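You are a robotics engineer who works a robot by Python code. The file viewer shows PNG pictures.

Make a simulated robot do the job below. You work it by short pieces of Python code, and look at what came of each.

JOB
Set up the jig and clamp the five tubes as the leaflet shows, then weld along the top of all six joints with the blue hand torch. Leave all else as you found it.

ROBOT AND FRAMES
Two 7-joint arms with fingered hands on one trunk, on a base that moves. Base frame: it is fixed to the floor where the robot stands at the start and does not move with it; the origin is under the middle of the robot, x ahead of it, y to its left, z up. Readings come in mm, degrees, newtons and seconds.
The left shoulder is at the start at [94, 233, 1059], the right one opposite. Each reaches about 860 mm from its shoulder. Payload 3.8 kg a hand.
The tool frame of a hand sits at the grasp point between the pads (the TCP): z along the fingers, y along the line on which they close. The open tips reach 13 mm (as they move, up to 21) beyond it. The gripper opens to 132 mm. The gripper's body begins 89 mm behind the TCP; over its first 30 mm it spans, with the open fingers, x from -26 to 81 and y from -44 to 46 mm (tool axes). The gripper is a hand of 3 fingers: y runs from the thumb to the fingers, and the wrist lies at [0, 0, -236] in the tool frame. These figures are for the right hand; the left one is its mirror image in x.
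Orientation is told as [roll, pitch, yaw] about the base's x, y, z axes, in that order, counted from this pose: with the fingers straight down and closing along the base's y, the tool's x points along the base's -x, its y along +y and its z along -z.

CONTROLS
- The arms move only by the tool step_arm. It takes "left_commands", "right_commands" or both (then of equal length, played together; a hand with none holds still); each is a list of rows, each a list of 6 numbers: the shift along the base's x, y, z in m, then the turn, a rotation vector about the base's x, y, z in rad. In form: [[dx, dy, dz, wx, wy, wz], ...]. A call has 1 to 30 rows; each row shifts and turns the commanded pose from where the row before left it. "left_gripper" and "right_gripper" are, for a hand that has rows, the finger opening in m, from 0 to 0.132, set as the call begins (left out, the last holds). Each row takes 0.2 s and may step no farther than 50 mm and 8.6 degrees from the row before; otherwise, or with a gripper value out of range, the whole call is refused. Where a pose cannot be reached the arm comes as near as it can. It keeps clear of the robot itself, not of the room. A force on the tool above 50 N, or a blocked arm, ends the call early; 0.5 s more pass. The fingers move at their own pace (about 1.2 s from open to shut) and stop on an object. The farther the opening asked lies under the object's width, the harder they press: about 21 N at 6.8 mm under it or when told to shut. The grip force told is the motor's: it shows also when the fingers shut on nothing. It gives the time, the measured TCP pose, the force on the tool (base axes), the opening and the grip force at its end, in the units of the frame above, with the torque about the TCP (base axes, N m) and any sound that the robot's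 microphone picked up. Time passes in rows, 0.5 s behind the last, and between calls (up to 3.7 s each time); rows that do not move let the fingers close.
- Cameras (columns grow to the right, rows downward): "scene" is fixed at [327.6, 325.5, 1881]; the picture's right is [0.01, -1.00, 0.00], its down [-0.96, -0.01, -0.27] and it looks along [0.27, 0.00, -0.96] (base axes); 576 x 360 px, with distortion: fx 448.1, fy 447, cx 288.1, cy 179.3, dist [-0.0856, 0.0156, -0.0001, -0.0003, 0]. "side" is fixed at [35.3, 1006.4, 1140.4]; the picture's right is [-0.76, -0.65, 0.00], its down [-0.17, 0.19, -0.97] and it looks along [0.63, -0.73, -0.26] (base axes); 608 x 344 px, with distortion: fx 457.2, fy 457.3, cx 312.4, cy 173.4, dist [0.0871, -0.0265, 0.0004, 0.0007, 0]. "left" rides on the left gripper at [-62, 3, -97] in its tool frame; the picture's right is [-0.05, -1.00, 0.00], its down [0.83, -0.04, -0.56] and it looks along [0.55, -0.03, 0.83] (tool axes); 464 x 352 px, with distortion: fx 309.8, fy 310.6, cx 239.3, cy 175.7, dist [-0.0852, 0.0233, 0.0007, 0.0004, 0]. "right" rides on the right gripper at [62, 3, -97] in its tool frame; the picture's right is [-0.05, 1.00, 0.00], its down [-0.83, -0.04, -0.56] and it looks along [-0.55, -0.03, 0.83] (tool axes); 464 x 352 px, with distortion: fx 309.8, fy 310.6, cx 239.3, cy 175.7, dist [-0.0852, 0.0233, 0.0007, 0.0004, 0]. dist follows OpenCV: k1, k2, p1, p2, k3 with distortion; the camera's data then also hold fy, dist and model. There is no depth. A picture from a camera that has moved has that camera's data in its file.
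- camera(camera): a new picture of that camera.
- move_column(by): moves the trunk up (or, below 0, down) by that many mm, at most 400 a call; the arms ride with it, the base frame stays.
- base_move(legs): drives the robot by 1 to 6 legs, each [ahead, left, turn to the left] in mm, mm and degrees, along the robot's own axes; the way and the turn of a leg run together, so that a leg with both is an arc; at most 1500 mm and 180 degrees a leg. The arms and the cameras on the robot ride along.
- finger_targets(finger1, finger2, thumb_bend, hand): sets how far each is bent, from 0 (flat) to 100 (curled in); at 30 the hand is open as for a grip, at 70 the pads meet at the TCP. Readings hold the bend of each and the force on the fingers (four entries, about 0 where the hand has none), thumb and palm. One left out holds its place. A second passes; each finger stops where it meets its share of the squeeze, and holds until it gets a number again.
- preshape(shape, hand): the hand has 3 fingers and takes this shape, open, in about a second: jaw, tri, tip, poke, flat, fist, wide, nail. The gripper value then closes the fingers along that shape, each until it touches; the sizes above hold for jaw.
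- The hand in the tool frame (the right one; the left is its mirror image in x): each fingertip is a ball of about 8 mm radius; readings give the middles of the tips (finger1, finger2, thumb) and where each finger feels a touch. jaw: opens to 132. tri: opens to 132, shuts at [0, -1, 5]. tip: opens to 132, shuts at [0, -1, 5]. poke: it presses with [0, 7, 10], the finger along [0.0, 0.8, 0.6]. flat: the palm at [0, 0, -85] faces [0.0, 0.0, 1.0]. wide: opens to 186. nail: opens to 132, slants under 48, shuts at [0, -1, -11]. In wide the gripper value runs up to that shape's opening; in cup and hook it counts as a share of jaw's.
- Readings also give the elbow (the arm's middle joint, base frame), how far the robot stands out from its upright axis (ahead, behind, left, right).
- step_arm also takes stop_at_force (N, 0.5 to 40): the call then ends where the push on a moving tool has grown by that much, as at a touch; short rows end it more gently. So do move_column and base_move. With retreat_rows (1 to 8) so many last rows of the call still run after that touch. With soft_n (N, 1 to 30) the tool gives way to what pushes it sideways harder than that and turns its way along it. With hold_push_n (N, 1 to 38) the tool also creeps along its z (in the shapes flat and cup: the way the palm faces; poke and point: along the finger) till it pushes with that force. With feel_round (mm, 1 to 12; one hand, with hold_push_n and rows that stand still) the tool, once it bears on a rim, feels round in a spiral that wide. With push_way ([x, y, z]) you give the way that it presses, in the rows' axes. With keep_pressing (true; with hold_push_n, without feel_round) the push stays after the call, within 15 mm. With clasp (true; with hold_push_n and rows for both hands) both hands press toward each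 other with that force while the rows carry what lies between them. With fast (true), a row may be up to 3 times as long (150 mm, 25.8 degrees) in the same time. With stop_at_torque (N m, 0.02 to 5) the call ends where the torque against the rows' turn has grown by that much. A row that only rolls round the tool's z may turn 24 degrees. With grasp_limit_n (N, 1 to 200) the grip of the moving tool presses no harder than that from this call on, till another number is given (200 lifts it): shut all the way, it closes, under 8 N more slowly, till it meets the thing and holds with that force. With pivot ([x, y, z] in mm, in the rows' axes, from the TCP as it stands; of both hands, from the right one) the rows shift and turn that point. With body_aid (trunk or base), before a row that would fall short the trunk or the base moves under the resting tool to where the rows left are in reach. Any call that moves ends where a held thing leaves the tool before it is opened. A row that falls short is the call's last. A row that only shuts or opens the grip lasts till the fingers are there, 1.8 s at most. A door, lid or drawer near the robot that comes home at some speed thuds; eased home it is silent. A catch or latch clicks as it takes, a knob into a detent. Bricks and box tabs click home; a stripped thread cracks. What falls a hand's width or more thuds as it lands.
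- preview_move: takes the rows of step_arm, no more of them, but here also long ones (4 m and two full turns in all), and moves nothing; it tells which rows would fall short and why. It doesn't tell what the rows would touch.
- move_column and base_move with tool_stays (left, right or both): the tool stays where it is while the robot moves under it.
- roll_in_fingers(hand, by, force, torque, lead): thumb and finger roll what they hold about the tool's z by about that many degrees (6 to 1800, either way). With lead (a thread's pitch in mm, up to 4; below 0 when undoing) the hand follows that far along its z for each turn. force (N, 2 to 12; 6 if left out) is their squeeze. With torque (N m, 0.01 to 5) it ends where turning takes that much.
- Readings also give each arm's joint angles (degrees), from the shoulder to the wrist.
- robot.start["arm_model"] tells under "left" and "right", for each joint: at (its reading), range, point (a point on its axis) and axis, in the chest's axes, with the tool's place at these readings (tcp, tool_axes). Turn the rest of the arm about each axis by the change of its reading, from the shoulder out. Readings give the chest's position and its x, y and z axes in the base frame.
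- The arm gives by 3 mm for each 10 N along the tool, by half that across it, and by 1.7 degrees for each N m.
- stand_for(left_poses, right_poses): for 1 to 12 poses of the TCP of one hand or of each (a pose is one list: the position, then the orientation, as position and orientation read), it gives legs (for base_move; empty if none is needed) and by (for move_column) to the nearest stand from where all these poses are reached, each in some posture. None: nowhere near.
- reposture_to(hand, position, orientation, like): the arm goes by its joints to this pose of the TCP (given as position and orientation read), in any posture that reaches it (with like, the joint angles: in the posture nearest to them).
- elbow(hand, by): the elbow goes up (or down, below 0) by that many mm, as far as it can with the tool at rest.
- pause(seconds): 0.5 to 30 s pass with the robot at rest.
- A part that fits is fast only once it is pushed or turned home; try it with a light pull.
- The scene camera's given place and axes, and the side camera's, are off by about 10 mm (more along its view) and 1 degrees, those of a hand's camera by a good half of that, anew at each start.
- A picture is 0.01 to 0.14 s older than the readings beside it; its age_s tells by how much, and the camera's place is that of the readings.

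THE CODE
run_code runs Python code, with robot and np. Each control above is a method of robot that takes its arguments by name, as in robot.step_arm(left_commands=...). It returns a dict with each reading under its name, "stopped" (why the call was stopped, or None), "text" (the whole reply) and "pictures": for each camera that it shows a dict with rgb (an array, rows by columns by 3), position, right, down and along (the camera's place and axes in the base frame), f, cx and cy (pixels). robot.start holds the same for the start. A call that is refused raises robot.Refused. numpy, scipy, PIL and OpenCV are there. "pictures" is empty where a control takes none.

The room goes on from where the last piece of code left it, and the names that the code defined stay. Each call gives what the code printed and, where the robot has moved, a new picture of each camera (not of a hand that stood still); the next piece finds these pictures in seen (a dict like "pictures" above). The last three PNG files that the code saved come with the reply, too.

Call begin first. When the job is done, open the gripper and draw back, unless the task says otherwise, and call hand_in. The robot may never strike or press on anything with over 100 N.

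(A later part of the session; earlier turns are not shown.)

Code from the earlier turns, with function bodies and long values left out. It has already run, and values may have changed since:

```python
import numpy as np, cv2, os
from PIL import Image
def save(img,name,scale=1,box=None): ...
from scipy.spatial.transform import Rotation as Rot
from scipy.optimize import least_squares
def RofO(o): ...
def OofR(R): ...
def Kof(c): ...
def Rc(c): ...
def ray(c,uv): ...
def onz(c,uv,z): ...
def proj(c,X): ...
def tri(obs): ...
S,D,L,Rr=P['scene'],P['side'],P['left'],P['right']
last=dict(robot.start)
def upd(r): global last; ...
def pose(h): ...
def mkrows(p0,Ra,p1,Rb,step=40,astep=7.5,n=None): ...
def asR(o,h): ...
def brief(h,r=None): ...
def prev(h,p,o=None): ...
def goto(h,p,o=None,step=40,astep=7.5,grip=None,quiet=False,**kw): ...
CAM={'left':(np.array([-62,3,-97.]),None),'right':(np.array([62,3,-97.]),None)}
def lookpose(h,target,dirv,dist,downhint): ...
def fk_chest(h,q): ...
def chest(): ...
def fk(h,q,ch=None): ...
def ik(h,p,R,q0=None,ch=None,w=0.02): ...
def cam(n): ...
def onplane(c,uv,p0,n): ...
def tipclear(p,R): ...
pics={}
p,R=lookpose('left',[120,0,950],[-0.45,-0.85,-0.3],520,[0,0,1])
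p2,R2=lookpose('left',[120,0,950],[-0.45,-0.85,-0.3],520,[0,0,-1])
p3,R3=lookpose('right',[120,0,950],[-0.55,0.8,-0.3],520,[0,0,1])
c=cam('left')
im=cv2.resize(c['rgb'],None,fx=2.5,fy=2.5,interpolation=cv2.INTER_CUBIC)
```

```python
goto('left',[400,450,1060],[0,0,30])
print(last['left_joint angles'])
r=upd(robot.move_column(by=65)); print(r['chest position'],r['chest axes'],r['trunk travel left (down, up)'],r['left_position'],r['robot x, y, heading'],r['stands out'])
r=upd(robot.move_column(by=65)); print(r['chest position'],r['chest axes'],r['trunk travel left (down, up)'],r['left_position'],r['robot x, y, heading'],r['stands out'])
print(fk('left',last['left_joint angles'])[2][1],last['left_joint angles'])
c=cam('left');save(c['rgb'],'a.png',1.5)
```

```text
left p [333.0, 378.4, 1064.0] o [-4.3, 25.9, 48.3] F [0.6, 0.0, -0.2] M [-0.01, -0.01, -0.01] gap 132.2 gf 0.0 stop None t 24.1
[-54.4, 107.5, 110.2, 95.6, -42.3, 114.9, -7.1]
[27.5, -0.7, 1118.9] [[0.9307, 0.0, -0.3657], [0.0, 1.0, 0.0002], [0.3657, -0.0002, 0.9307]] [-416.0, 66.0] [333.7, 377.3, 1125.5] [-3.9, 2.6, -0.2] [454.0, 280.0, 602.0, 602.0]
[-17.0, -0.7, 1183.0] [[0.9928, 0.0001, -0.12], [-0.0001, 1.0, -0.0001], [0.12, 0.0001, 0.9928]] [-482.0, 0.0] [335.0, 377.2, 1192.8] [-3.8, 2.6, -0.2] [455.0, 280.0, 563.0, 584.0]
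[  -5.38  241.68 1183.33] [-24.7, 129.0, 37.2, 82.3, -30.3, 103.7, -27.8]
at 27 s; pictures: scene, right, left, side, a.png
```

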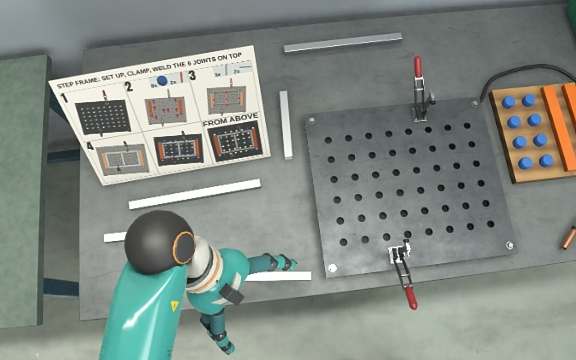

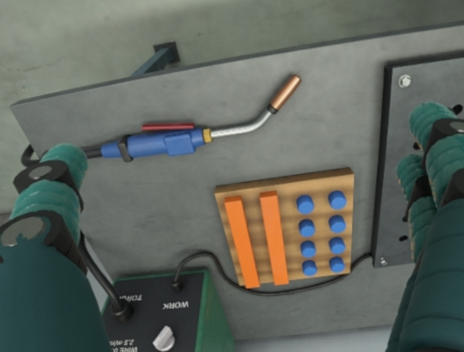

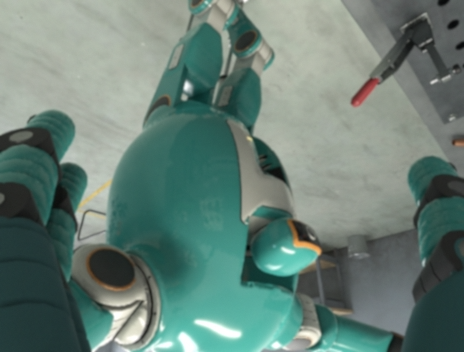

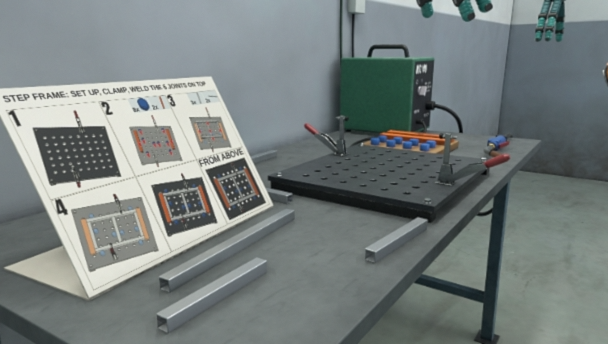

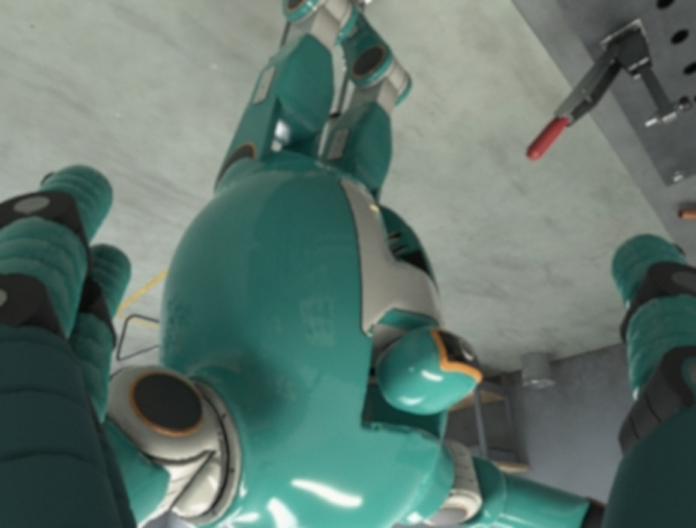

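```python
def goto(h,p,o=None,step=40,astep=7.5,grip=None,quiet=False,tol=6,**kw):
    p0,Ra=pose(h); Rb=asR(o,h); rows=mkrows(p0,Ra,p,Rb,step,astep)
    for i in range(0,len(rows),30):
        a={h+'_commands':rows[i:i+30]}
        if grip is not None: a[h+'_gripper']=grip/1000
        r=upd(robot.step_arm(**a,**kw))
        if r['stopped']: break
    if not quiet: brief(h,r)
    p1,R1=pose(h); e=np.linalg.norm(p1-np.array(p)); ea=np.degrees(Rot.from_matrix(R1@Rb.T).magnitude())
    r['miss']=(e>tol or ea>3)
    if r['miss'] and not r['stopped']:
        print('!! MISS',round(e,1),round(ea,1),last[h+'_joint angles'],extra(r))
    elif extra(r): print(extra(r))
    return r
KNOWN=('time_s','left_','right_','left joints','right joints','trunk travel','robot x','stands out','chest ')
def extra(r): return ' | '.join(l for l in r['text'].split('\n') if not l.startswith(KNOWN))
r=upd(robot.reposture_to(hand='left',position=[350,400,1170],orientation=[0,-20,0],like=[126,68,-58,92,-72,100,-31]))
print(r['left_position'],r['left_joint angles'],r['left_elbow'],extra(r))
r=upd(robot.move_column(by=-65)); print(r['chest position'],r['chest axes'],r['left_position'],r['right_position'],r['right_elbow'])
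r=upd(robot.base_move(legs=[[0,-95,0],[0,0,35]])); print(r['robot x, y, heading'],r['stopped'],extra(r))
```

```text
[349.5, 400.5, 1169.8] [83.2, 115.7, -49.6, 122.1, -69.3, 85.6, -56.6] [12.6, 540.0, 1313.4] 
[26.3, -0.0, 1118.1] [[0.9307, -0.0001, -0.3657], [0.0, 1.0, -0.0001], [0.3657, 0.0001, 0.9307]] [348.2, 400.2, 1107.1] [399.0, -401.9, 1104.8] [166.8, -536.3, 1204.6]
[1.4, -91.3, 34.8] None
at 36 s; pictures: scene, right, left, side
```

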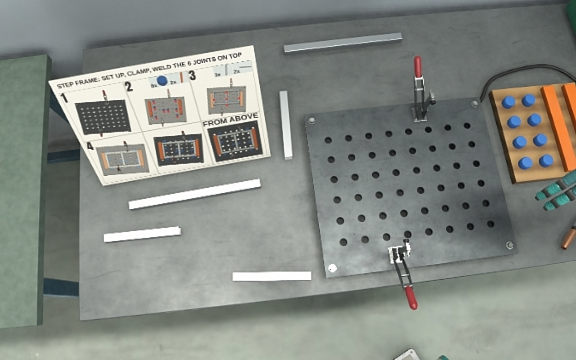

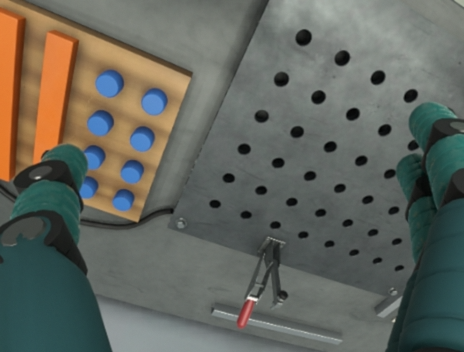

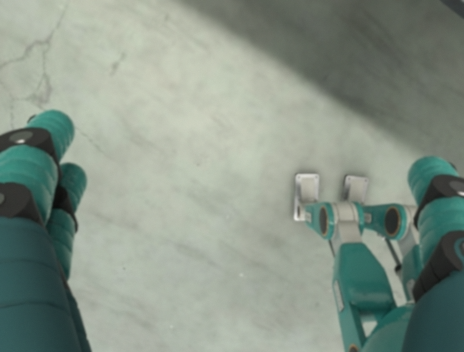

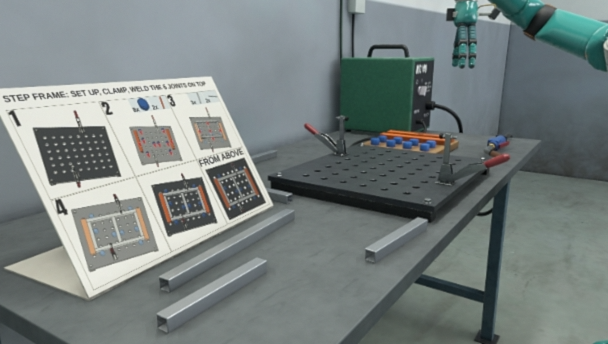

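```python
def drive_to(x,y,hd=None):
    X,Y,H=last['robot x, y, heading']; a=np.radians(H)
    dx,dy=x-X,y-Y
    legs=[]
    if abs(dx)+abs(dy)>1: legs.append([dx*np.cos(a)+dy*np.sin(a),-dx*np.sin(a)+dy*np.cos(a),0])
    if hd is not None: legs.append([0,0,hd-H])
    r=upd(robot.base_move(legs=[[float(v) for v in l] for l in legs])); print('base',r['robot x, y, heading'],r['stopped'],extra(r)); return r
r=drive_to(145,-91)
print(r['chest position'],r['right_position'],r['right_joint angles'],fk('right',r['right_joint angles'])[2][1])
```

```text
base [143.4, -96.2, 34.8] None 
[165.4, -80.2, 1119.3] [699.9, -196.5, 1103.5] [86.3, 99.6, -32.0, 104.2, 111.8, -114.9, -54.0] [ 337.01 -249.94 1121.36]
at 37 s; pictures: scene, right, left, side
```

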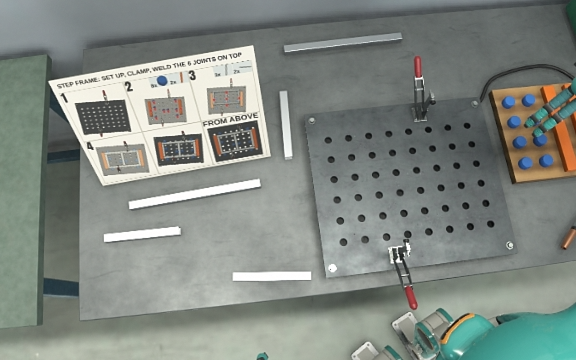

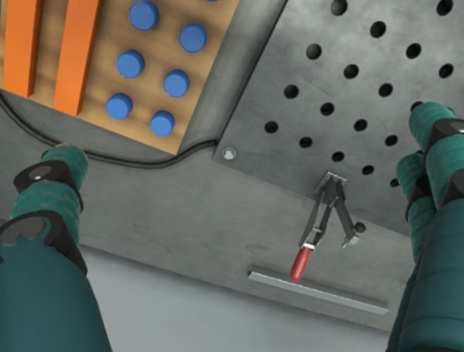

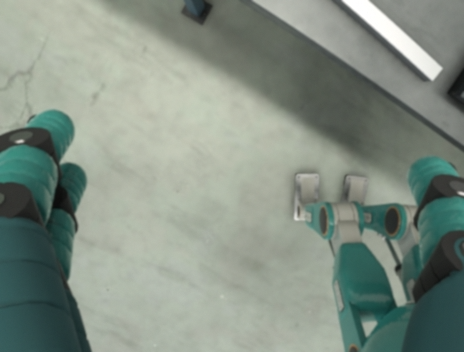

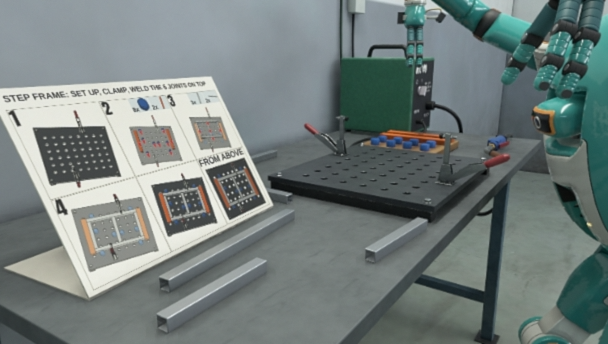

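```python
r=drive_to(150,-72)
def shot(h):
    r=robot.camera(camera=h); c=dict(r['pictures'][h])
    if h+'_position' in r: upd(r)
    if h in('left','right'): c['tcp']=pose(h); c['hand']=h
    return c
calR=[]
for p,o in [([620,-60,1030],[0,8,35]),([560,20,1030],[0,5,60]),([600,-20,1020],[0,10,90]),([600,60,1020],[0,0,6]),([620,0,1020],[10,10,6]),([640,80,1020],[0,5,-30]),([600,0,960],[0,0,20]),([600,0,940],[0,0,60]),([620,40,940],[0,0,96]),([620,40,930],[0,0,6])]:
    r=goto('right',p,o)
    if r['miss'] or r['stopped']: break
    calR.append(shot('right'))
print(robot.camera(camera='right').keys())
for c in calR:
    p0,Ra=c['tcp']; print(Ra.T@(c['position']-p0),np.degrees(Rot.from_matrix(Rc(c)@Ra@CAM['right'][1].T).as_rotvec()))
def montage(ims,name,cols=3,scale=1):
    h,w=ims[0].shape[:2]; rows=(len(ims)+cols-1)//cols
    M=np.zeros((rows*h,cols*w,3),np.uint8)
    for i,im in enumerate(ims): M[i//cols*h:(i//cols+1)*h,i%cols*w:(i%cols+1)*w]=im
    save(M,name,scale)
montage([c['rgb'] for c in calR],'a.png',4,0.8)
```

```text
base [148.1, -72.1, 35.0] None 
right p [619.7, -58.5, 1029.2] o [-0.4, 8.0, 34.7] F [0.4, -0.3, 0.2] M [-0.03, -0.03, 0.02] gap 131.5 gf 0.1 stop None t 40.4
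right p [560.7, 20.3, 1028.9] o [0.4, 5.1, 60.1] F [0.1, 0.5, -1.0] M [0.0, 0.0, -0.04] gap 131.5 gf 0.1 stop None t 41.7
right p [601.5, -20.2, 1019.3] o [-0.1, 10.2, 90.3] F [0.0, 0.3, -0.4] M [0.03, 0.0, -0.02] gap 131.5 gf 0.0 stop None t 43.2
right p [597.6, 59.3, 1021.7] o [0.0, -0.4, 5.9] F [-0.1, -0.1, -1.2] M [0.02, 0.02, -0.02] gap 131.5 gf 0.0 stop None t 46.1
right p [621.7, 0.6, 1020.3] o [10.3, 9.9, 6.0] F [0.6, 0.3, -0.6] M [-0.02, -0.02, 0.01] gap 131.5 gf 0.1 stop None t 47.0
right p [639.8, 80.5, 1018.2] o [-0.7, 5.2, -30.4] F [-0.2, 0.4, 0.8] M [0.0, -0.01, -0.02] gap 131.5 gf 0.1 stop None t 48.4
right p [599.6, 0.6, 961.9] o [0.6, -0.1, 20.5] F [0.7, 0.2, 0.2] M [0.02, -0.02, 0.02] gap 131.5 gf 0.0 stop None t 50.2
right p [600.8, -0.6, 940.3] o [-0.4, 0.5, 59.9] F [-0.4, -0.5, -0.1] M [-0.02, 0.02, -0.01] gap 131.5 gf 0.0 stop None t 51.8
right p [618.6, 40.6, 939.7] o [0.3, -0.1, 96.0] F [-0.7, 0.3, 0.0] M [-0.03, -0.02, 0.0] gap 131.5 gf 0.0 stop None t 53.2
right p [621.1, 40.1, 929.9] o [0.3, -0.2, 6.0] F [-0.4, 0.5, -0.1] M [0.01, 0.01, 0.01] gap 131.5 gf 0.1 stop None t 56.4
dict_keys(['stopped', 'text', 'taken', 'pictures'])
[ 62.17   2.02 -97.51] [ 0.03  0.1  -0.03]
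[ 61.63   2.81 -97.99] [-0.03  0.14 -0.01]
[ 63.27   1.26 -98.15] [ 0.02  0.24 -0.04]
[ 59.3    3.38 -96.42] [-0.02  0.18 -0.01]
[ 61.17   3.42 -97.79] [-0.11  0.2   0.17]
[ 61.04   3.97 -98.73] [ 0.    0.05 -0.06]
[ 61.92   0.85 -96.6 ] [0.07 0.19 0.15]
[ 61.74   2.29 -96.28] [-0.05  0.1  -0.01]
[ 62.96   0.71 -97.41] [-0.12  0.09 -0.08]
[ 60.28   3.46 -97.19] [-0.01  0.28  0.11]
at 56 s; pictures: scene, right, left, side, a.png
```

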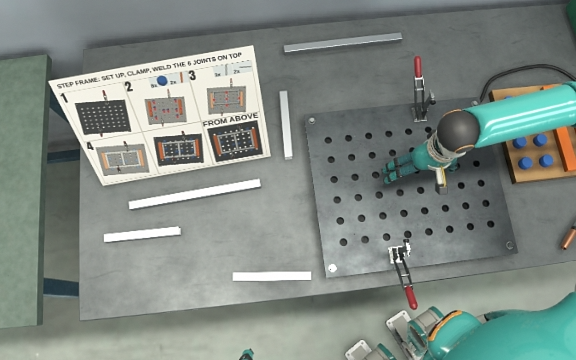

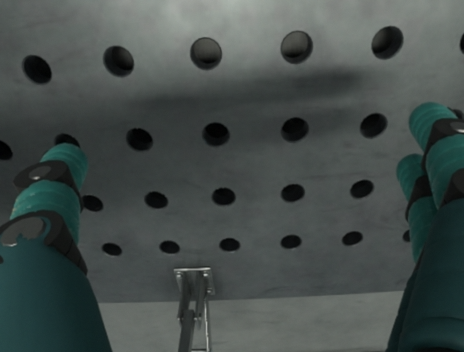

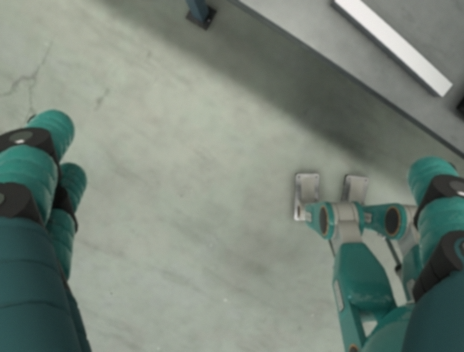

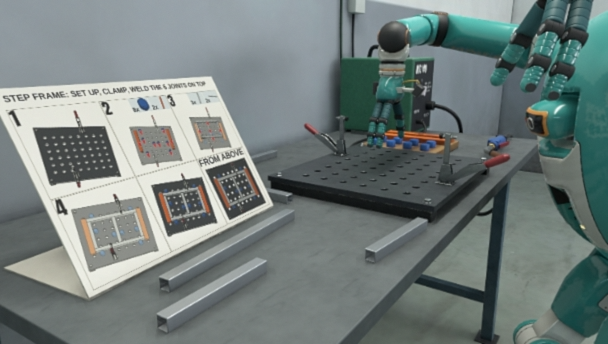

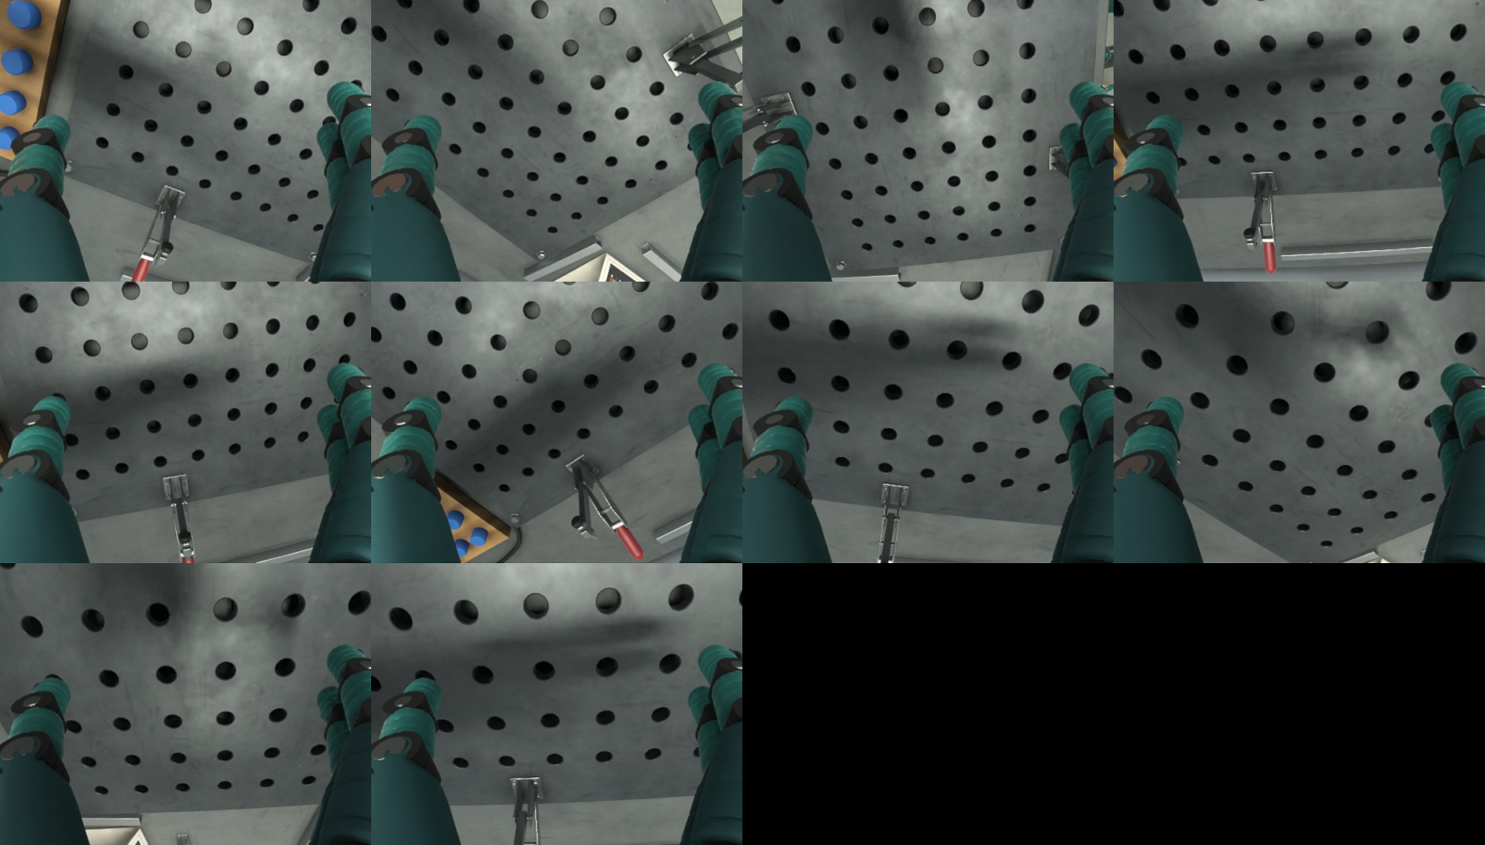

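```python
from scipy import ndimage as ndi
PL=dict(x=612.,y=45.,z=862.,yaw=6.2,pitch=50.)
def plR(PL): return Rot.from_euler('z',PL['yaw'],degrees=True).as_matrix()
def W(u,v,w=0,PL_=None):
    q=PL_ or PL; return np.array([q['x'],q['y'],q['z']])+plR(q)@np.array([u,v,w],float)
def toP(X,PL_=None):
    q=PL_ or PL; return (np.array(X)-np.array([q['x'],q['y'],q['z']]))@plR(q)
def huv(r,c): return np.array([(2.5-r)*50,(3.5-c)*50,0.])
def hole(r,c): return W(*huv(r,c))
def sample(img,uv):
    return ndi.map_coordinates(img,[uv[...,1],uv[...,0]],order=1,mode='nearest')
def fit_hole(c,X,search=8,rad=8.0,gray=None):
    g=gray if gray is not None else c['rgb'].astype(float).mean(2)
    H,Wd=g.shape; res=0.5; n=int((search+rad+4)/res)
    ax=np.arange(-n,n+1)*res; gx,gy=np.meshgrid(ax,ax,indexing='ij')
    pts=np.c_[gx.ravel()+X[0],gy.ravel()+X[1],np.full(gx.size,X[2])]
    if ((pts-c['position'])@c['along']).min()<30: return None
    u0=proj(c,X)
    if not(5<u0[0]<Wd-5 and 5<u0[1]<H-5): return None
    if np.degrees(np.arccos((X-c['position'])@c['along']/np.linalg.norm(X-c['position'])))>48: return None
    uv=proj(c,pts).reshape(gx.shape+(2,)); I=sample(g,uv)
    m=int((rad+3.5)/res); a2=np.arange(-m,m+1)*res; rr=np.hypot(*np.meshgrid(a2,a2))
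    Kk=((rr>rad+.5)&(rr<rad+3)).astype(float);Kk/=Kk.sum(); Ki=((rr<rad-.5)&(rr>rad-3)).astype(float);Ki/=Ki.sum()
    sc=cv2.filter2D(np.log(I+8),-1,Kk-Ki); sc[np.hypot(gx,gy)>search]=-9
    i,j=np.unravel_index(sc.argmax(),sc.shape)
    if sc[i,j]<0.35: return None
    ctr=np.array([X[0]+ax[i],X[1]+ax[j]])
    th=np.linspace(0,2*np.pi,36,endpoint=False); rs=np.arange(rad-3.5,rad+3.6,0.2)
    for it in range(2):
        pp=np.stack([ctr[0]+np.outer(np.cos(th),rs),ctr[1]+np.outer(np.sin(th),rs),np.full((36,len(rs)),X[2])],-1)
        uv=proj(c,pp.reshape(-1,3)).reshape(36,-1,2)
        if uv[...,0].min()<1 or uv[...,1].min()<1 or uv[...,0].max()>Wd-2 or uv[...,1].max()>H-2: return None
        pr=sample(g,uv); lo=pr[:,:5].mean(1); hi=pr[:,-5:].mean(1)
        if (hi-lo<0.35*hi).sum()>3 or hi.min()<0.6*np.median(hi): return None
        col=np.stack([sample(c['rgb'][...,k].astype(float),uv[:,-1]) for k in range(3)],-1)
        if (np.ptp(col,axis=1)>28).any(): return None
        e=rs[0]+0.2*np.clip((hi[:,None]-pr)/(hi-lo+1e-6)[:,None],0,1).sum(1)-0.1
        ok=hi-lo>0.35*hi
        A=np.c_[np.cos(th),np.sin(th),np.ones(36)][ok]; s=np.linalg.lstsq(A,e[ok],rcond=None)[0]
        ctr=ctr+s[:2]; rms=np.std(A@s-e[ok])
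    if rms>0.6: return None
    return proj(c,np.r_[ctr,X[2]]),s[2],ctr-X[:2]
def find_holes(c,search=8,skip=()):
    g=c['rgb'].astype(float).mean(2); out=[]
    for r in range(6):
        for k in range(8):
            if (r,k) in skip: continue
            f=fit_hole(c,hole(r,k),search,gray=g)
            if f is not None: out.append((r,k,f[0],f[1],f[2]))
    return out
obsR=[find_holes(c,20) for c in calR]
for o in obsR: print(len(o),np.median([a[3] for a in o]),np.median([a[4] for a in o],axis=0),np.std([a[4] for a in o],axis=0))
```

```text
28 7.862203147514812 [ 1.52 -3.09] [3.63 4.63]
33 7.825917599303791 [ 0.26 -4.05] [3.74 4.45]
37 7.8276917055901825 [ 5.4  -7.86] [4.53 5.03]
27 7.79067437597849 [2.8  4.64] [3.24 5.45]
28 7.903430327301228 [2.49 3.41] [3.22 4.76]
26 7.887124971189339 [ 4.99 10.23] [3.96 4.39]
24 7.670944821667463 [ 1.1  -0.27] [4.48 5.55]
26 7.508569360789373 [ 0.29 -7.21] [4.94 7.19]
24 7.561208341124027 [  4.95 -10.84] [5.46 5.48]
18 7.645553726861605 [0.99 4.42] [4.54 5.  ]
at 56 s; pictures: none, as the robot has not moved
```

```python
def corr(c,m):
    c=dict(c); M=Rc(c); 
    c['position']=np.array(c['position'])+M.T@m[:3]
    M=Rot.from_rotvec(np.radians(m[3:6])).as_matrix()@M
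    c['right'],c['down'],c['along']=M
    return c
def pnp(c,obs,pitch=50.):
    X=np.array([huv(a[0],a[1])*pitch/50 for a in obs]);U=np.array([a[2] for a in obs])
    Xw=np.array([W(*x) for x in X])
    s=least_squares(lambda m:(proj(corr(c,m),Xw)-U).ravel(),np.zeros(6),loss='soft_l1',f_scale=.3)
    return s.x,np.sqrt(np.mean(s.fun**2))
def calib(cs,obs,pitch=None,use_tcp=False):
    if use_tcp:
        cs2=[]
        for c in cs:
            c=dict(c);p0,Ra=c['tcp'];h=c['hand'];c['position']=p0+Ra@CAM[h][0];c['right'],c['down'],c['along']=CAM[h][1]@Ra.T;cs2.append(c)
        cs=cs2
    def f(x):
        q=dict(x=x[6],y=x[7],z=x[8],yaw=x[9]);pt=pitch or x[10];out=[]
        for c,o in zip(cs,obs):
            X=np.array([W(*(huv(a[0],a[1])*pt/50),PL_=q) for a in o]);U=np.array([a[2] for a in o])
            out.append((proj(corr(c,x[:6]),X)-U).ravel())
        return np.concatenate(out)
    s=least_squares(f,np.r_[np.zeros(6),PL['x'],PL['y'],PL['z'],PL['yaw'],50],loss='soft_l1',f_scale=1.)
    return s.x,np.sqrt(np.mean(s.fun**2))
for kw in (dict(),dict(pitch=50),dict(pitch=50,use_tcp=True)): print(kw,calib(calR,obsR,**kw))
x,_=calib(calR,obsR,pitch=50)
MOUNT={'right':x[:6]}; PL.update(x=x[6],y=x[7],z=x[8],yaw=x[9])
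obsR=[find_holes(corr(c,MOUNT['right']),5) for c in calR]
x,e=calib(calR,obsR,pitch=50);print(x,e)
MOUNT={'right':x[:6]}; PL.update(x=x[6],y=x[7],z=x[8],yaw=x[9])
for c,o in zip(calR,obsR):
    cc=corr(c,MOUNT['right']); m,e=pnp(cc,o); print(len(o),m,round(e,2),np.median([a[3] for a in o]).round(2))
```

```text
{} (array([ -1.31,   5.9 , -12.02,   0.2 ,   0.15,   0.1 , 620.48,  46.47, 860.02,   7.01,  50.41]), np.float64(0.579732387164339))
{'pitch': 50} (array([ -1.56,   5.75, -10.48,   0.19,   0.13,   0.11, 620.6 ,  46.19, 860.41,   7.02,  50.  ]), np.float64(0.621224838427191))
{'pitch': 50, 'use_tcp': True} (array([ -0.57,   2.71, -10.92,   0.33,   0.05,   0.62, 618.46,  46.31, 859.17,   7.57,  50.  ]), np.float64(0.5896170567551099))
[ -1.53   5.52 -10.22   0.21   0.14   0.11 620.62  46.19 860.12   7.03  50.  ] 0.6251282462078814
28 [1.18 0.01 0.1  0.04 0.16 0.06] 0.06 8.25
33 [ 0.28 -0.83  0.89  0.01  0.18  0.14] 0.08 8.25
38 [ 1.62 -0.25 -0.56  0.03  0.12  0.14] 0.08 8.26
27 [ 1.21 -0.29 -0.56  0.08  0.12  0.08] 0.11 8.22
29 [ 0.96 -0.09  0.22 -0.01  0.22 -0.07] 0.11 8.3
28 [ 0.62 -0.12  0.67  0.02  0.19  0.06] 0.08 8.28
24 [ 1.29  0.44  0.38 -0.02  0.04 -0.07] 0.09 8.21
28 [ 0.24  0.   -0.6   0.17  0.12  0.06] 0.15 8.13
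24 [ 0.69 -0.97  0.59  0.17  0.23  0.07] 0.18 8.14
18 [ 0.58 -0.81  0.36  0.06  0.2   0.06] 0.19 8.29
at 56 s; pictures: none, as the robot has not moved
```

```python
def locate(c,obs):
    m,e=pnp(c,obs); cc=corr(c,m)
    return toP(cc['position']),Rc(cc)@plR(PL),e     # camera pose in plate frame
NOM={'right':(np.array([62,3,-97.]),None),'left':(np.array([-62,3,-97.]),None)}
def mkaxes(r,d,a):
    u,s,vt=np.linalg.svd(np.array([r,d,a],float));return u@vt
# mean rotation between picture pose and reading
Mm=Rot.from_matrix([Rc(c)@c['tcp'][1] for c in calR]).mean().as_matrix(); print(Mm.round(4), np.mean([c['tcp'][1].T@(c['position']-c['tcp'][0]) for c in calR],0))
NOM['right']=(NOM['right'][0],Mm)
def tcp_from_pic(c):
    h=c['hand']; R=Rc(c).T@NOM[h][1]; return np.array(c['position'])-R@NOM[h][0],R
locR=[locate(corr(c,MOUNT['right']),o) for c,o in zip(calR,obsR)]
def handeye(tcps,locs,h,tilt=True):
    def f(x):
        Rp=Rot.from_euler('xyz',[x[10]*tilt,x[11]*tilt,x[9]],degrees=True).as_matrix();out=[]
        Mt=Rot.from_rotvec(np.radians(x[3:6])).as_matrix()@NOM[h][1]; ct=NOM[h][0]+x[:3]
        for (p,R),(cp,M,e) in zip(tcps,locs):
            Mw=M@Rp.T; Rt=Mw.T@Mt; pt=x[6:9]+Rp@cp-Rt@ct
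            out.append(np.r_[pt-p,5*np.degrees(Rot.from_matrix(Rt@R.T).as_rotvec())])
        return np.r_[np.ravel(out),x[10:12]*.1,x[:3]/10,x[3:6]]
    s=least_squares(f,np.r_[np.zeros(6),PL['x'],PL['y'],PL['z'],PL['yaw'],0,0])
    return s.x,s.fun[:-8].reshape(-1,6),np.sqrt(np.diag(np.linalg.inv(s.jac.T@s.jac)))*np.std(s.fun)
for nm,t in (('tcp',[c['tcp'] for c in calR]),('pic',[tcp_from_pic(c) for c in calR])):
    x,res,sd=handeye(t,locR,'right');print(nm,x,'\n sd',sd,'\n',res.std(0)); print(res)
```

```text
[[-0.05  1.    0.  ]
 [-0.83 -0.04 -0.56]
 [-0.55 -0.03  0.83]] [ 61.55   2.42 -97.41]
tcp [  1.79  -0.46  -7.85   0.27   0.17   0.37 618.5   46.53 856.37   7.28   0.01  -0.01] 
 sd [0.28 0.32 1.49 0.04 0.09 0.14 0.27 0.25 1.49 0.16 0.04 0.04] 
 [0.4  0.51 0.67 0.47 0.35 0.17]
[[-0.17  0.25  0.28  0.34 -0.06 -0.05]
 [-0.47  0.35 -0.41 -0.31 -0.08  0.23]
 [-0.44  0.13  1.54  0.12 -0.45  0.1 ]
 [ 0.6   0.93 -0.29  0.22 -0.14  0.06]
 [ 0.07 -0.26 -0.02 -0.68  0.93  0.08]
 [-0.05 -0.31  0.85  0.44 -0.23 -0.12]
 [ 0.03 -1.15 -0.53  0.41  0.04  0.26]
 [-0.24  0.16 -0.17  0.69  0.17  0.19]
 [ 0.84 -0.1  -0.68  0.05  0.22 -0.35]
 [-0.16 -0.   -0.58 -0.84 -0.14 -0.05]]
pic [  1.15  -0.38 -10.11   0.26   0.36   0.13 620.63  46.22 858.94   6.97  -0.04  -0.01] 
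 sd [0.25 0.29 1.34 0.04 0.08 0.13 0.24 0.23 1.34 0.14 0.04 0.04] 
 [0.43 0.41 0.59 0.33 0.25 0.3 ]
[[-0.02  0.49  0.21 -0.06  0.04  0.  ]
 [ 0.47 -0.36 -0.95 -0.41 -0.11  0.31]
 [-0.87 -0.    0.66 -0.29  0.12  0.48]
 [-0.5   0.45  0.58  0.04 -0.2   0.24]
 [ 0.13 -0.17 -0.05 -0.04  0.3  -0.67]
 [ 0.06 -0.41 -0.43 -0.09  0.07 -0.05]
 [ 0.22  0.81  0.15  0.6   0.56 -0.17]
 [ 0.46 -0.27  0.94  0.48 -0.2   0.13]
 [ 0.45 -0.1  -0.63  0.42 -0.29 -0.13]
 [-0.39 -0.43 -0.47 -0.24 -0.12 -0.09]]
at 56 s; pictures: none, as the robot has not moved
```

```python
print(np.array([tcp_from_pic(c)[0]-c['tcp'][0] for c in calR]))
print(np.array([np.degrees(Rot.from_matrix(tcp_from_pic(c)[1]@c['tcp'][1].T).as_rotvec()) for c in calR]))
x,res,sd=handeye([c['tcp'] for c in calR],locR,'right')
HE={'right':(NOM['right'][0]+x[:3],Rot.from_rotvec(np.radians(x[3:6])).as_matrix()@NOM['right'][1])}
PL.update(x=x[6],y=x[7],z=x[8],yaw=x[9])
def toolcam(c):
    h=c['hand'];t=dict(c);t['position']=HE[h][0];t['right'],t['down'],t['along']=HE[h][1];return t
def drawtips(c,tips,sc=3):
    im=cv2.resize(c['rgb'],None,fx=sc,fy=sc,interpolation=cv2.INTER_CUBIC);t=toolcam(c)
    for q in tips:
        q=np.array(q);d=q-t['position'];D_=np.linalg.norm(d);d/=D_;a=np.cross(d,[0,0,1]);a/=np.linalg.norm(a);b=np.cross(d,a)
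        for th in np.linspace(0,2*np.pi,24):
            u=(proj(t,q+8*(a*np.cos(th)+b*np.sin(th)))+.5)*sc-.5;cv2.circle(im,(int(u[0]),int(u[1])),1,(255,255,0),-1)
    return im
Image.fromarray(drawtips(calR[-1],last['right_fingertips'],2.5)).save('a.png')
goto('right',W(0,0,35),[0,0,PL['yaw']],grip=3)
r=goto('right',W(0,0,5),[0,0,PL['yaw']],step=2,stop_at_force=2.5)
r=upd(robot.pause(seconds=0.6)); brief('right'); print(r['right_fingertips'])
c=shot('right');Image.fromarray(drawtips(c,last['right_fingertips'],2.5)).save('b.png'); ctouch=c
goto('right',W(0,0,60))
```

```text
[[ 0.49 -0.71  0.58]
 [ 0.36  0.3   0.94]
 [ 1.91 -0.96  1.4 ]
 [ 2.66  0.62 -0.56]
 [ 0.77  0.29  0.62]
 [ 1.61  0.44  1.65]
 [ 1.   -2.01 -0.32]
 [ 0.62 -0.11 -0.75]
 [ 2.25 -0.89  0.28]
 [ 1.69  0.39  0.21]]
[[ 0.08 -0.   -0.02]
 [ 0.    0.03 -0.02]
 [ 0.04 -0.05 -0.08]
 [ 0.   -0.   -0.04]
 [-0.1   0.06  0.14]
 [ 0.09 -0.09 -0.02]
 [-0.07 -0.12  0.09]
 [ 0.01  0.07  0.01]
 [-0.11  0.11 -0.05]
 [-0.15 -0.02  0.01]]
right p [617.8, 46.1, 892.0] o [-0.5, -0.1, 7.2] F [-0.6, 0.4, 0.2] M [0.02, 0.04, 0.02] gap 118.8 gf 0.0 stop None t 57.1
right p [619.1, 47.0, 871.1] o [0.1, -0.2, 7.2] F [-0.4, 0.0, 1.2] M [-0.04, 0.01, -0.02] gap 30.6 gf 0.0 stop stopped in row 14 (right hand): the force on the tool changed by as much as was asked; the commanded pose now lies on the row's line, as far along as the tool got t 60.4
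stopped in row 14 (right hand): the force on the tool changed by as much as was asked; the commanded pose now lies on the row's line, as far along as the tool got
right p [618.5, 45.5, 871.0] o [0.1, -0.3, 7.2] F [0.0, 0.9, 0.0] M [0.0, -0.03, 0.02] gap 21.5 gf 15.3 stop None t 61.0
[[12.3, 11.7, 5.7], [-12.1, 11.3, 6.0], [0.3, -28.3, 4.2]]
right p [617.7, 46.5, 914.8] o [0.1, -0.3, 7.2] F [1.1, 0.2, -0.8] M [-0.01, 0.02, -0.01] gap 3.3 gf 0.1 stop None t 62.5
at 63 s; pictures: scene, right, side, a.png, b.png
```

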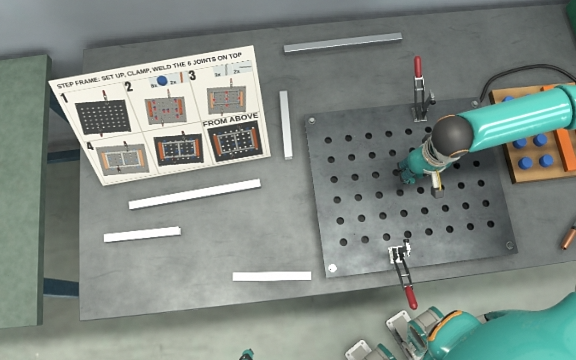

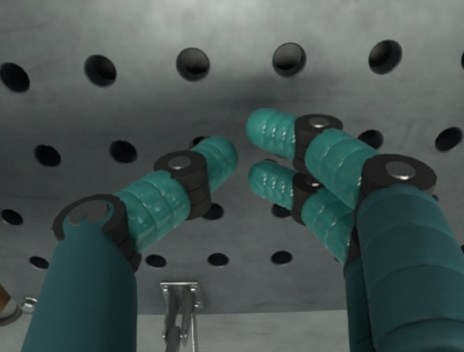

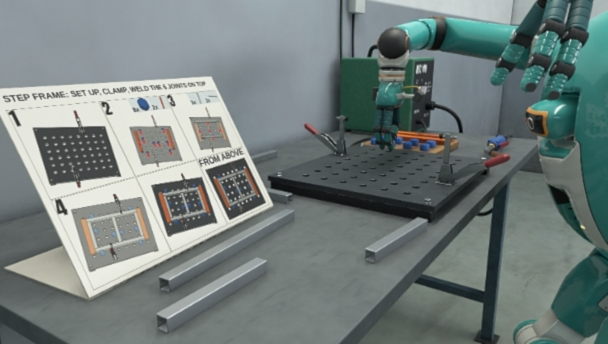

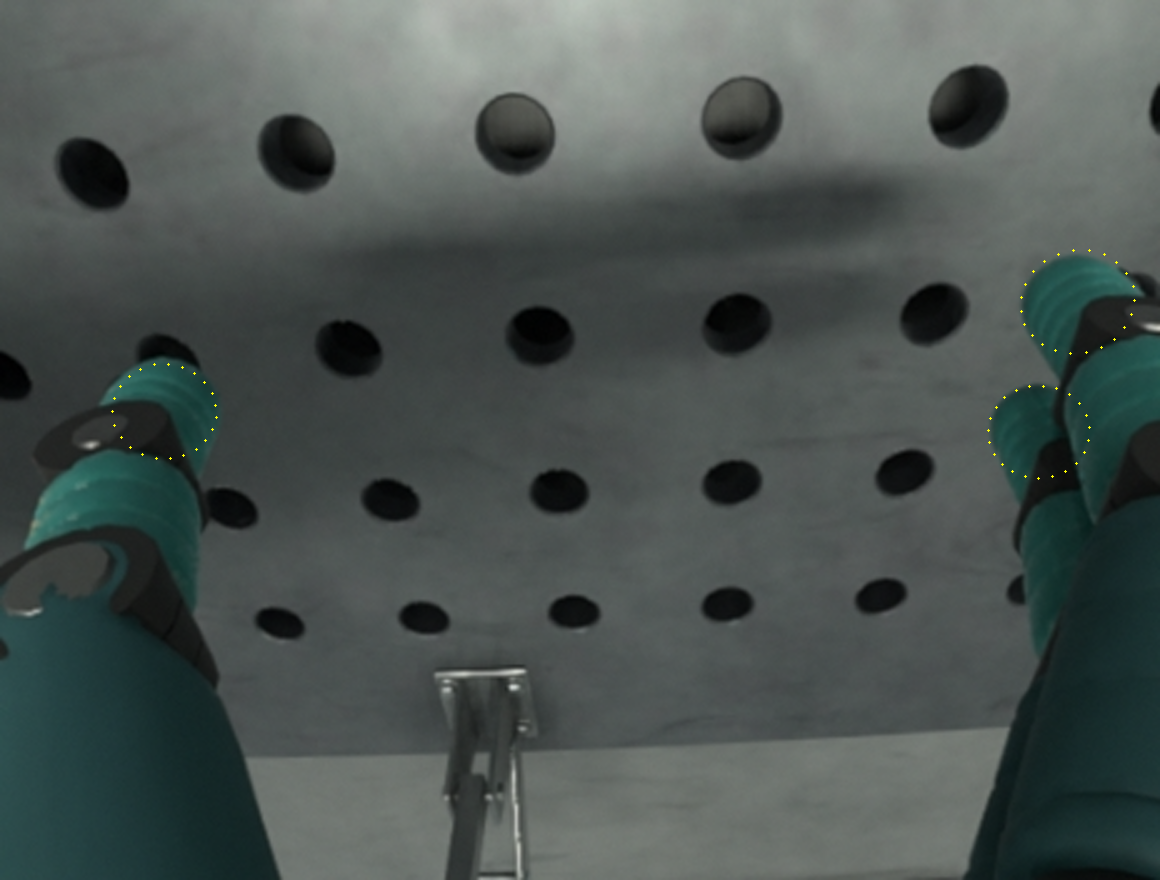

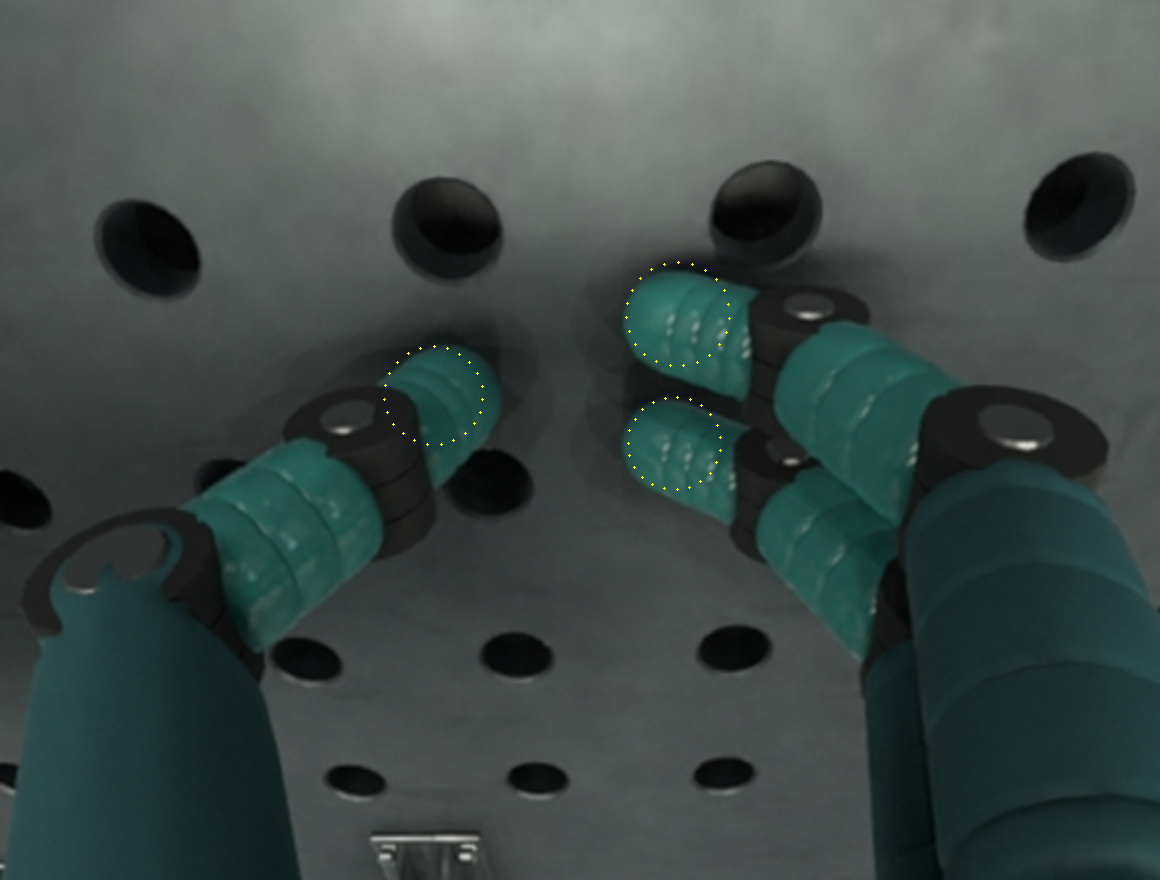

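```python
Z6=[0,0,0,0,0,0]
def grip(h,g,n=1,**kw):
    r=upd(robot.step_arm(**{h+'_commands':[Z6]*n,h+'_gripper':g/1000},**kw)); return r
goto('right',W(0,60,110),[0,0,PL['yaw']+41])
ims=[];sides=[]
for sh in ('jaw','tri','tip','nail'):
    upd(robot.preshape(shape=sh,hand='right'))
    r=grip('right',28); 
    print(sh,r['time_s'],r['right_finger_gap'],r['right_bend'],r['right_fingertips'])
    c=shot('right'); ims.append(drawtips(c,last['right_fingertips'],1.5))
    s=cam('side'); u=proj(s,pose('right')[0]).astype(int); sides.append(s['rgb'][u[1]-55:u[1]+25,u[0]-40:u[0]+40])
montage(ims,'a.png',2); montage(sides,'b.png',4,4)
```

```text
right p [612.0, 106.3, 968.2] o [0.2, 0.5, 48.2] F [-0.4, -0.4, -0.3] M [0.0, -0.02, 0.01] gap 3.3 gf 0.0 stop None t 64.2
jaw 67.5 27.0 [62.0, 62.0, 61.0] [[12.1, 20.8, 4.9], [-11.9, 20.3, 4.7], [-0.1, -23.3, 3.1]]
tri 71.0 26.8 [62.0, 62.0, 62.0] [[11.7, 21.9, 5.3], [-11.7, 21.4, 4.0], [0.1, -22.5, 3.9]]
tip 74.6 27.1 [62.0, 62.0, 61.0] [[11.7, 20.5, 4.5], [-12.6, 21.7, 5.6], [0.0, -22.6, 4.3]]
nail 77.8 29.3 [67.0, 66.0, 50.0] [[12.2, 21.7, -11.5], [-11.9, 21.6, -11.4], [0.2, -24.3, -11.7]]
at 78 s; pictures: scene, right, side, a.png, b.png
```

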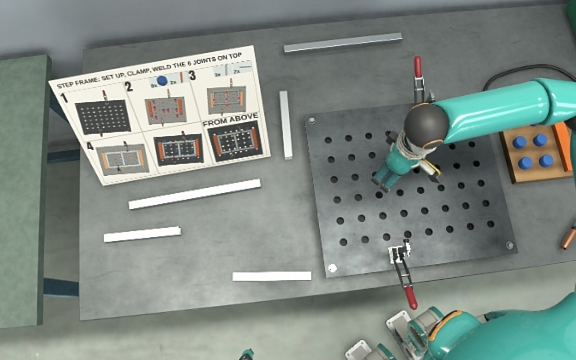

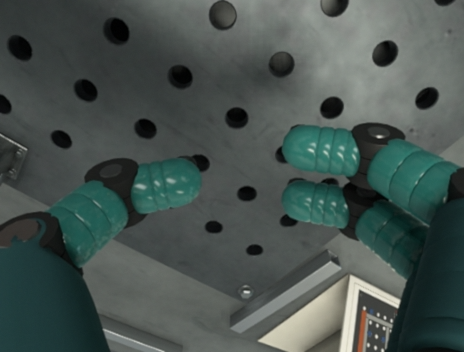

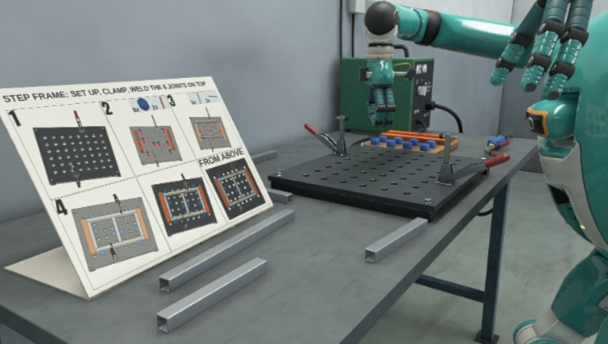

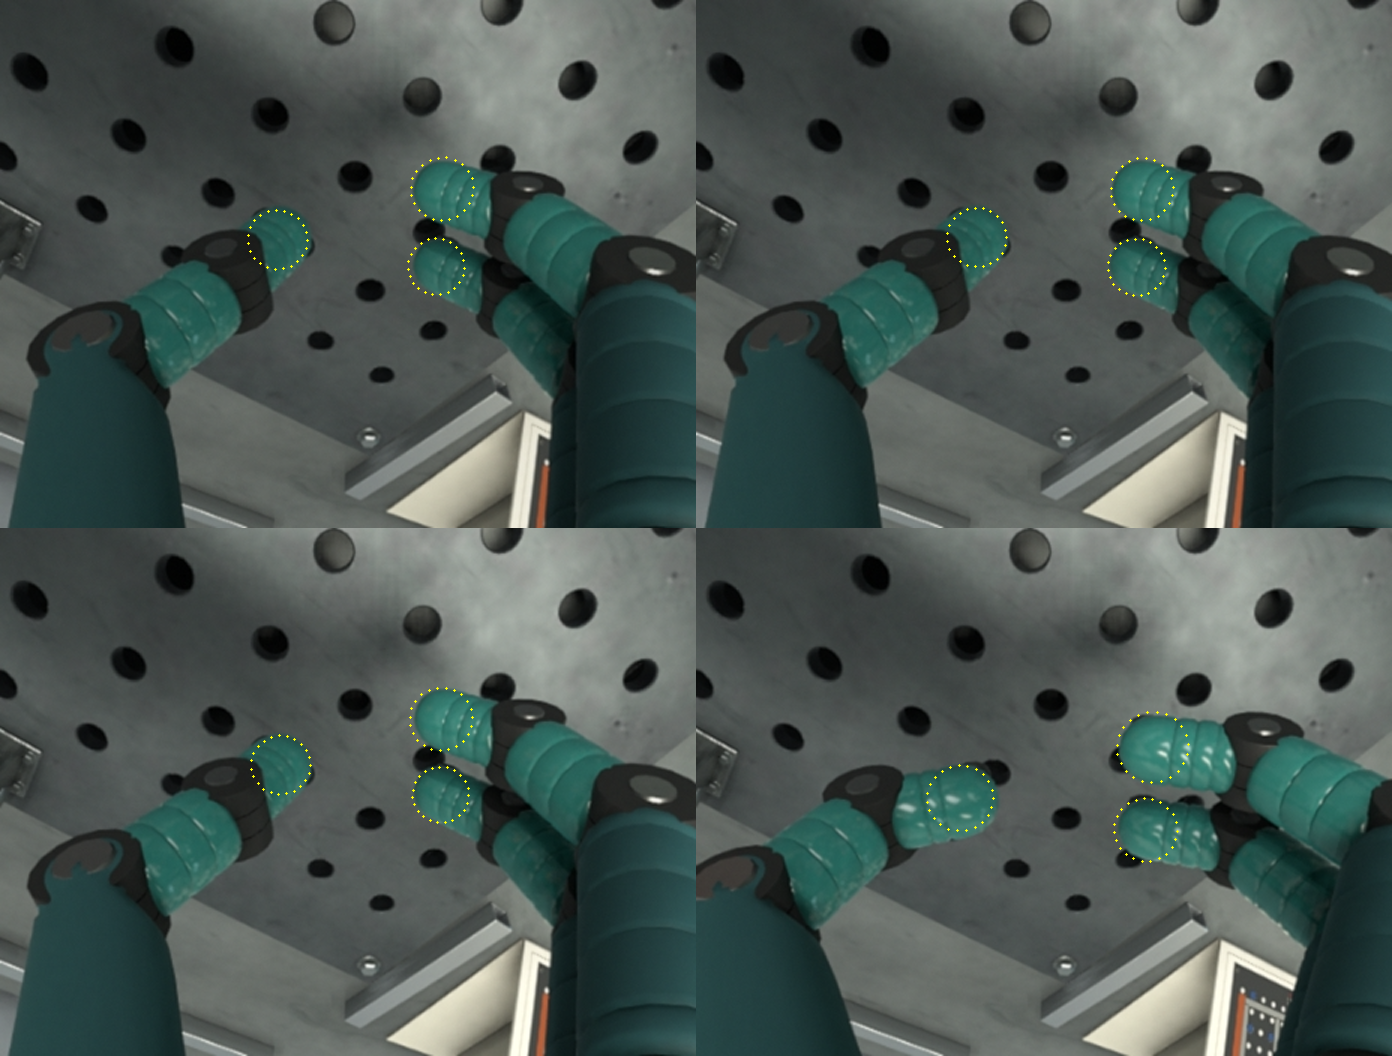

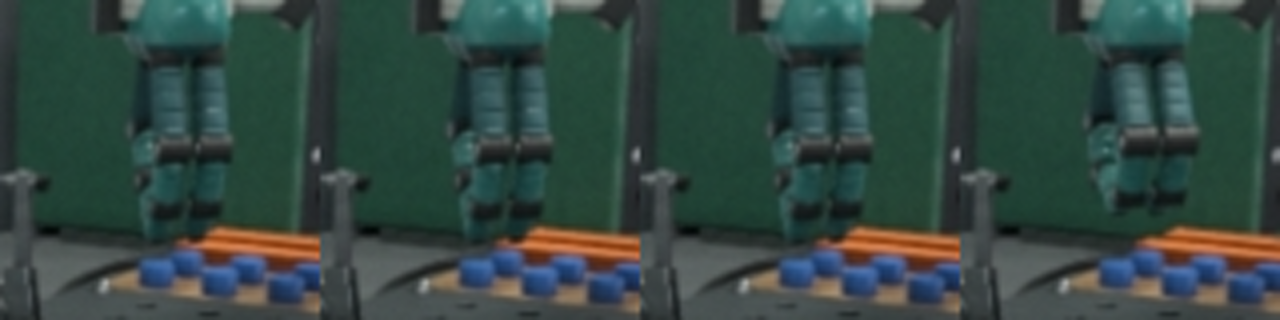

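```python
t=toolcam(c)
for nm,uv,xx in (('f dip',(527,183),21),('f pip',(652,262),23),('t dip',(222,250),9.5),('t pip',(80,330),11)):
    print(nm,onplane(t,np.array(uv)/1.5,np.array([xx,0,0]),np.array([1,0,0])))
upd(robot.preshape(shape='jaw',hand='right'))
DPIC={'right':np.mean([tcp_from_pic(c)[0]-c['tcp'][0] for c in calR],0)}
def fused(c):
    h=c['hand'];p1,R1=c['tcp'];p2,R2=tcp_from_pic(c);p2=p2-DPIC[h]
    return (p1+p2)/2,Rot.from_matrix([R1,R2]).mean().as_matrix()
def handeye2(tcps,locs,h,z=None):
    def f(x):
        Rp=Rot.from_euler('z',x[9],degrees=True).as_matrix();out=[]
        Mt=Rot.from_rotvec(np.radians(x[3:6])).as_matrix()@NOM[h][1]; ct=NOM[h][0]+x[:3]
        for (p,R),(cp,M,e) in zip(tcps,locs):
            Mw=M@Rp.T; Rt=Mw.T@Mt; pt=x[6:9]+Rp@cp-Rt@ct
            out.append(np.r_[pt-p,5*np.degrees(Rot.from_matrix(Rt@R.T).as_rotvec())])
        return np.r_[np.ravel(out),(x[8]-z)*.7 if z else 0,x[:3]/20,x[3:6]*.5]
    s=least_squares(f,np.r_[np.zeros(6),PL['x'],PL['y'],PL['z'],PL['yaw']])
    return s.x,s.fun[:-7].reshape(-1,6),np.sqrt(np.diag(np.linalg.inv(s.jac.T@s.jac)))*np.std(s.fun)
x,res,sd=handeye2([fused(c) for c in calR],locR,'right',857.2);print(x,sd,res.std(0))
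HE['right']=(NOM['right'][0]+x[:3],Rot.from_rotvec(np.radians(x[3:6])).as_matrix()@NOM['right'][1])
PL.update(x=x[6],y=x[7],z=x[8],yaw=x[9])
def cal(c):
    c=dict(c);p,R=fused(c);h=c['hand']
    c['raw']={k:c[k] for k in('position','right','down','along')}
    c['position']=p+R@HE[h][0];c['right'],c['down'],c['along']=HE[h][1]@R.T;c['ftcp']=(p,R);return c
def look(h): return cal(shot(h))
trayp=[]
goto('right',[640,-100,1000],None,quiet=True)
for p,o in [([700,-290,990],[0,5,7]),([720,-330,980],[0,0,97]),([690,-270,950],[0,-15,7])]:
    r=goto('right',p,o); trayp.append(look('right'))
for c,f in zip(trayp,'abc'): save(c['rgb'],f+'.png',2)
```

```text
f dip [ 21.    36.42 -12.39]
f pip [ 23.    45.61 -46.69]
t dip [  9.5  -31.66 -16.68]
t pip [ 11.   -50.71 -44.51]
[  1.46  -0.45  -8.89   0.26   0.25   0.24 618.88  46.55 857.36   7.12] [0.18 0.24 0.44 0.02 0.06 0.11 0.18 0.17 0.43 0.12] [0.31 0.3  0.51 0.36 0.24 0.19]
right p [698.9, -290.9, 989.2] o [-0.3, 5.0, 7.2] F [0.8, 0.9, 0.9] M [-0.02, 0.01, 0.0] gap 131.9 gf 0.0 stop None t 82.2
right p [720.3, -330.4, 979.4] o [0.1, 0.2, 97.1] F [0.3, 0.3, 0.1] M [0.01, -0.02, 0.04] gap 131.9 gf 0.0 stop None t 85.0
right p [690.6, -270.0, 949.5] o [-0.2, -15.3, 7.0] F [0.2, -0.2, -0.4] M [0.0, 0.02, 0.0] gap 131.9 gf 0.0 stop None t 88.1
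at 88 s; pictures: scene, right, side, a.png, b.png, c.png
```

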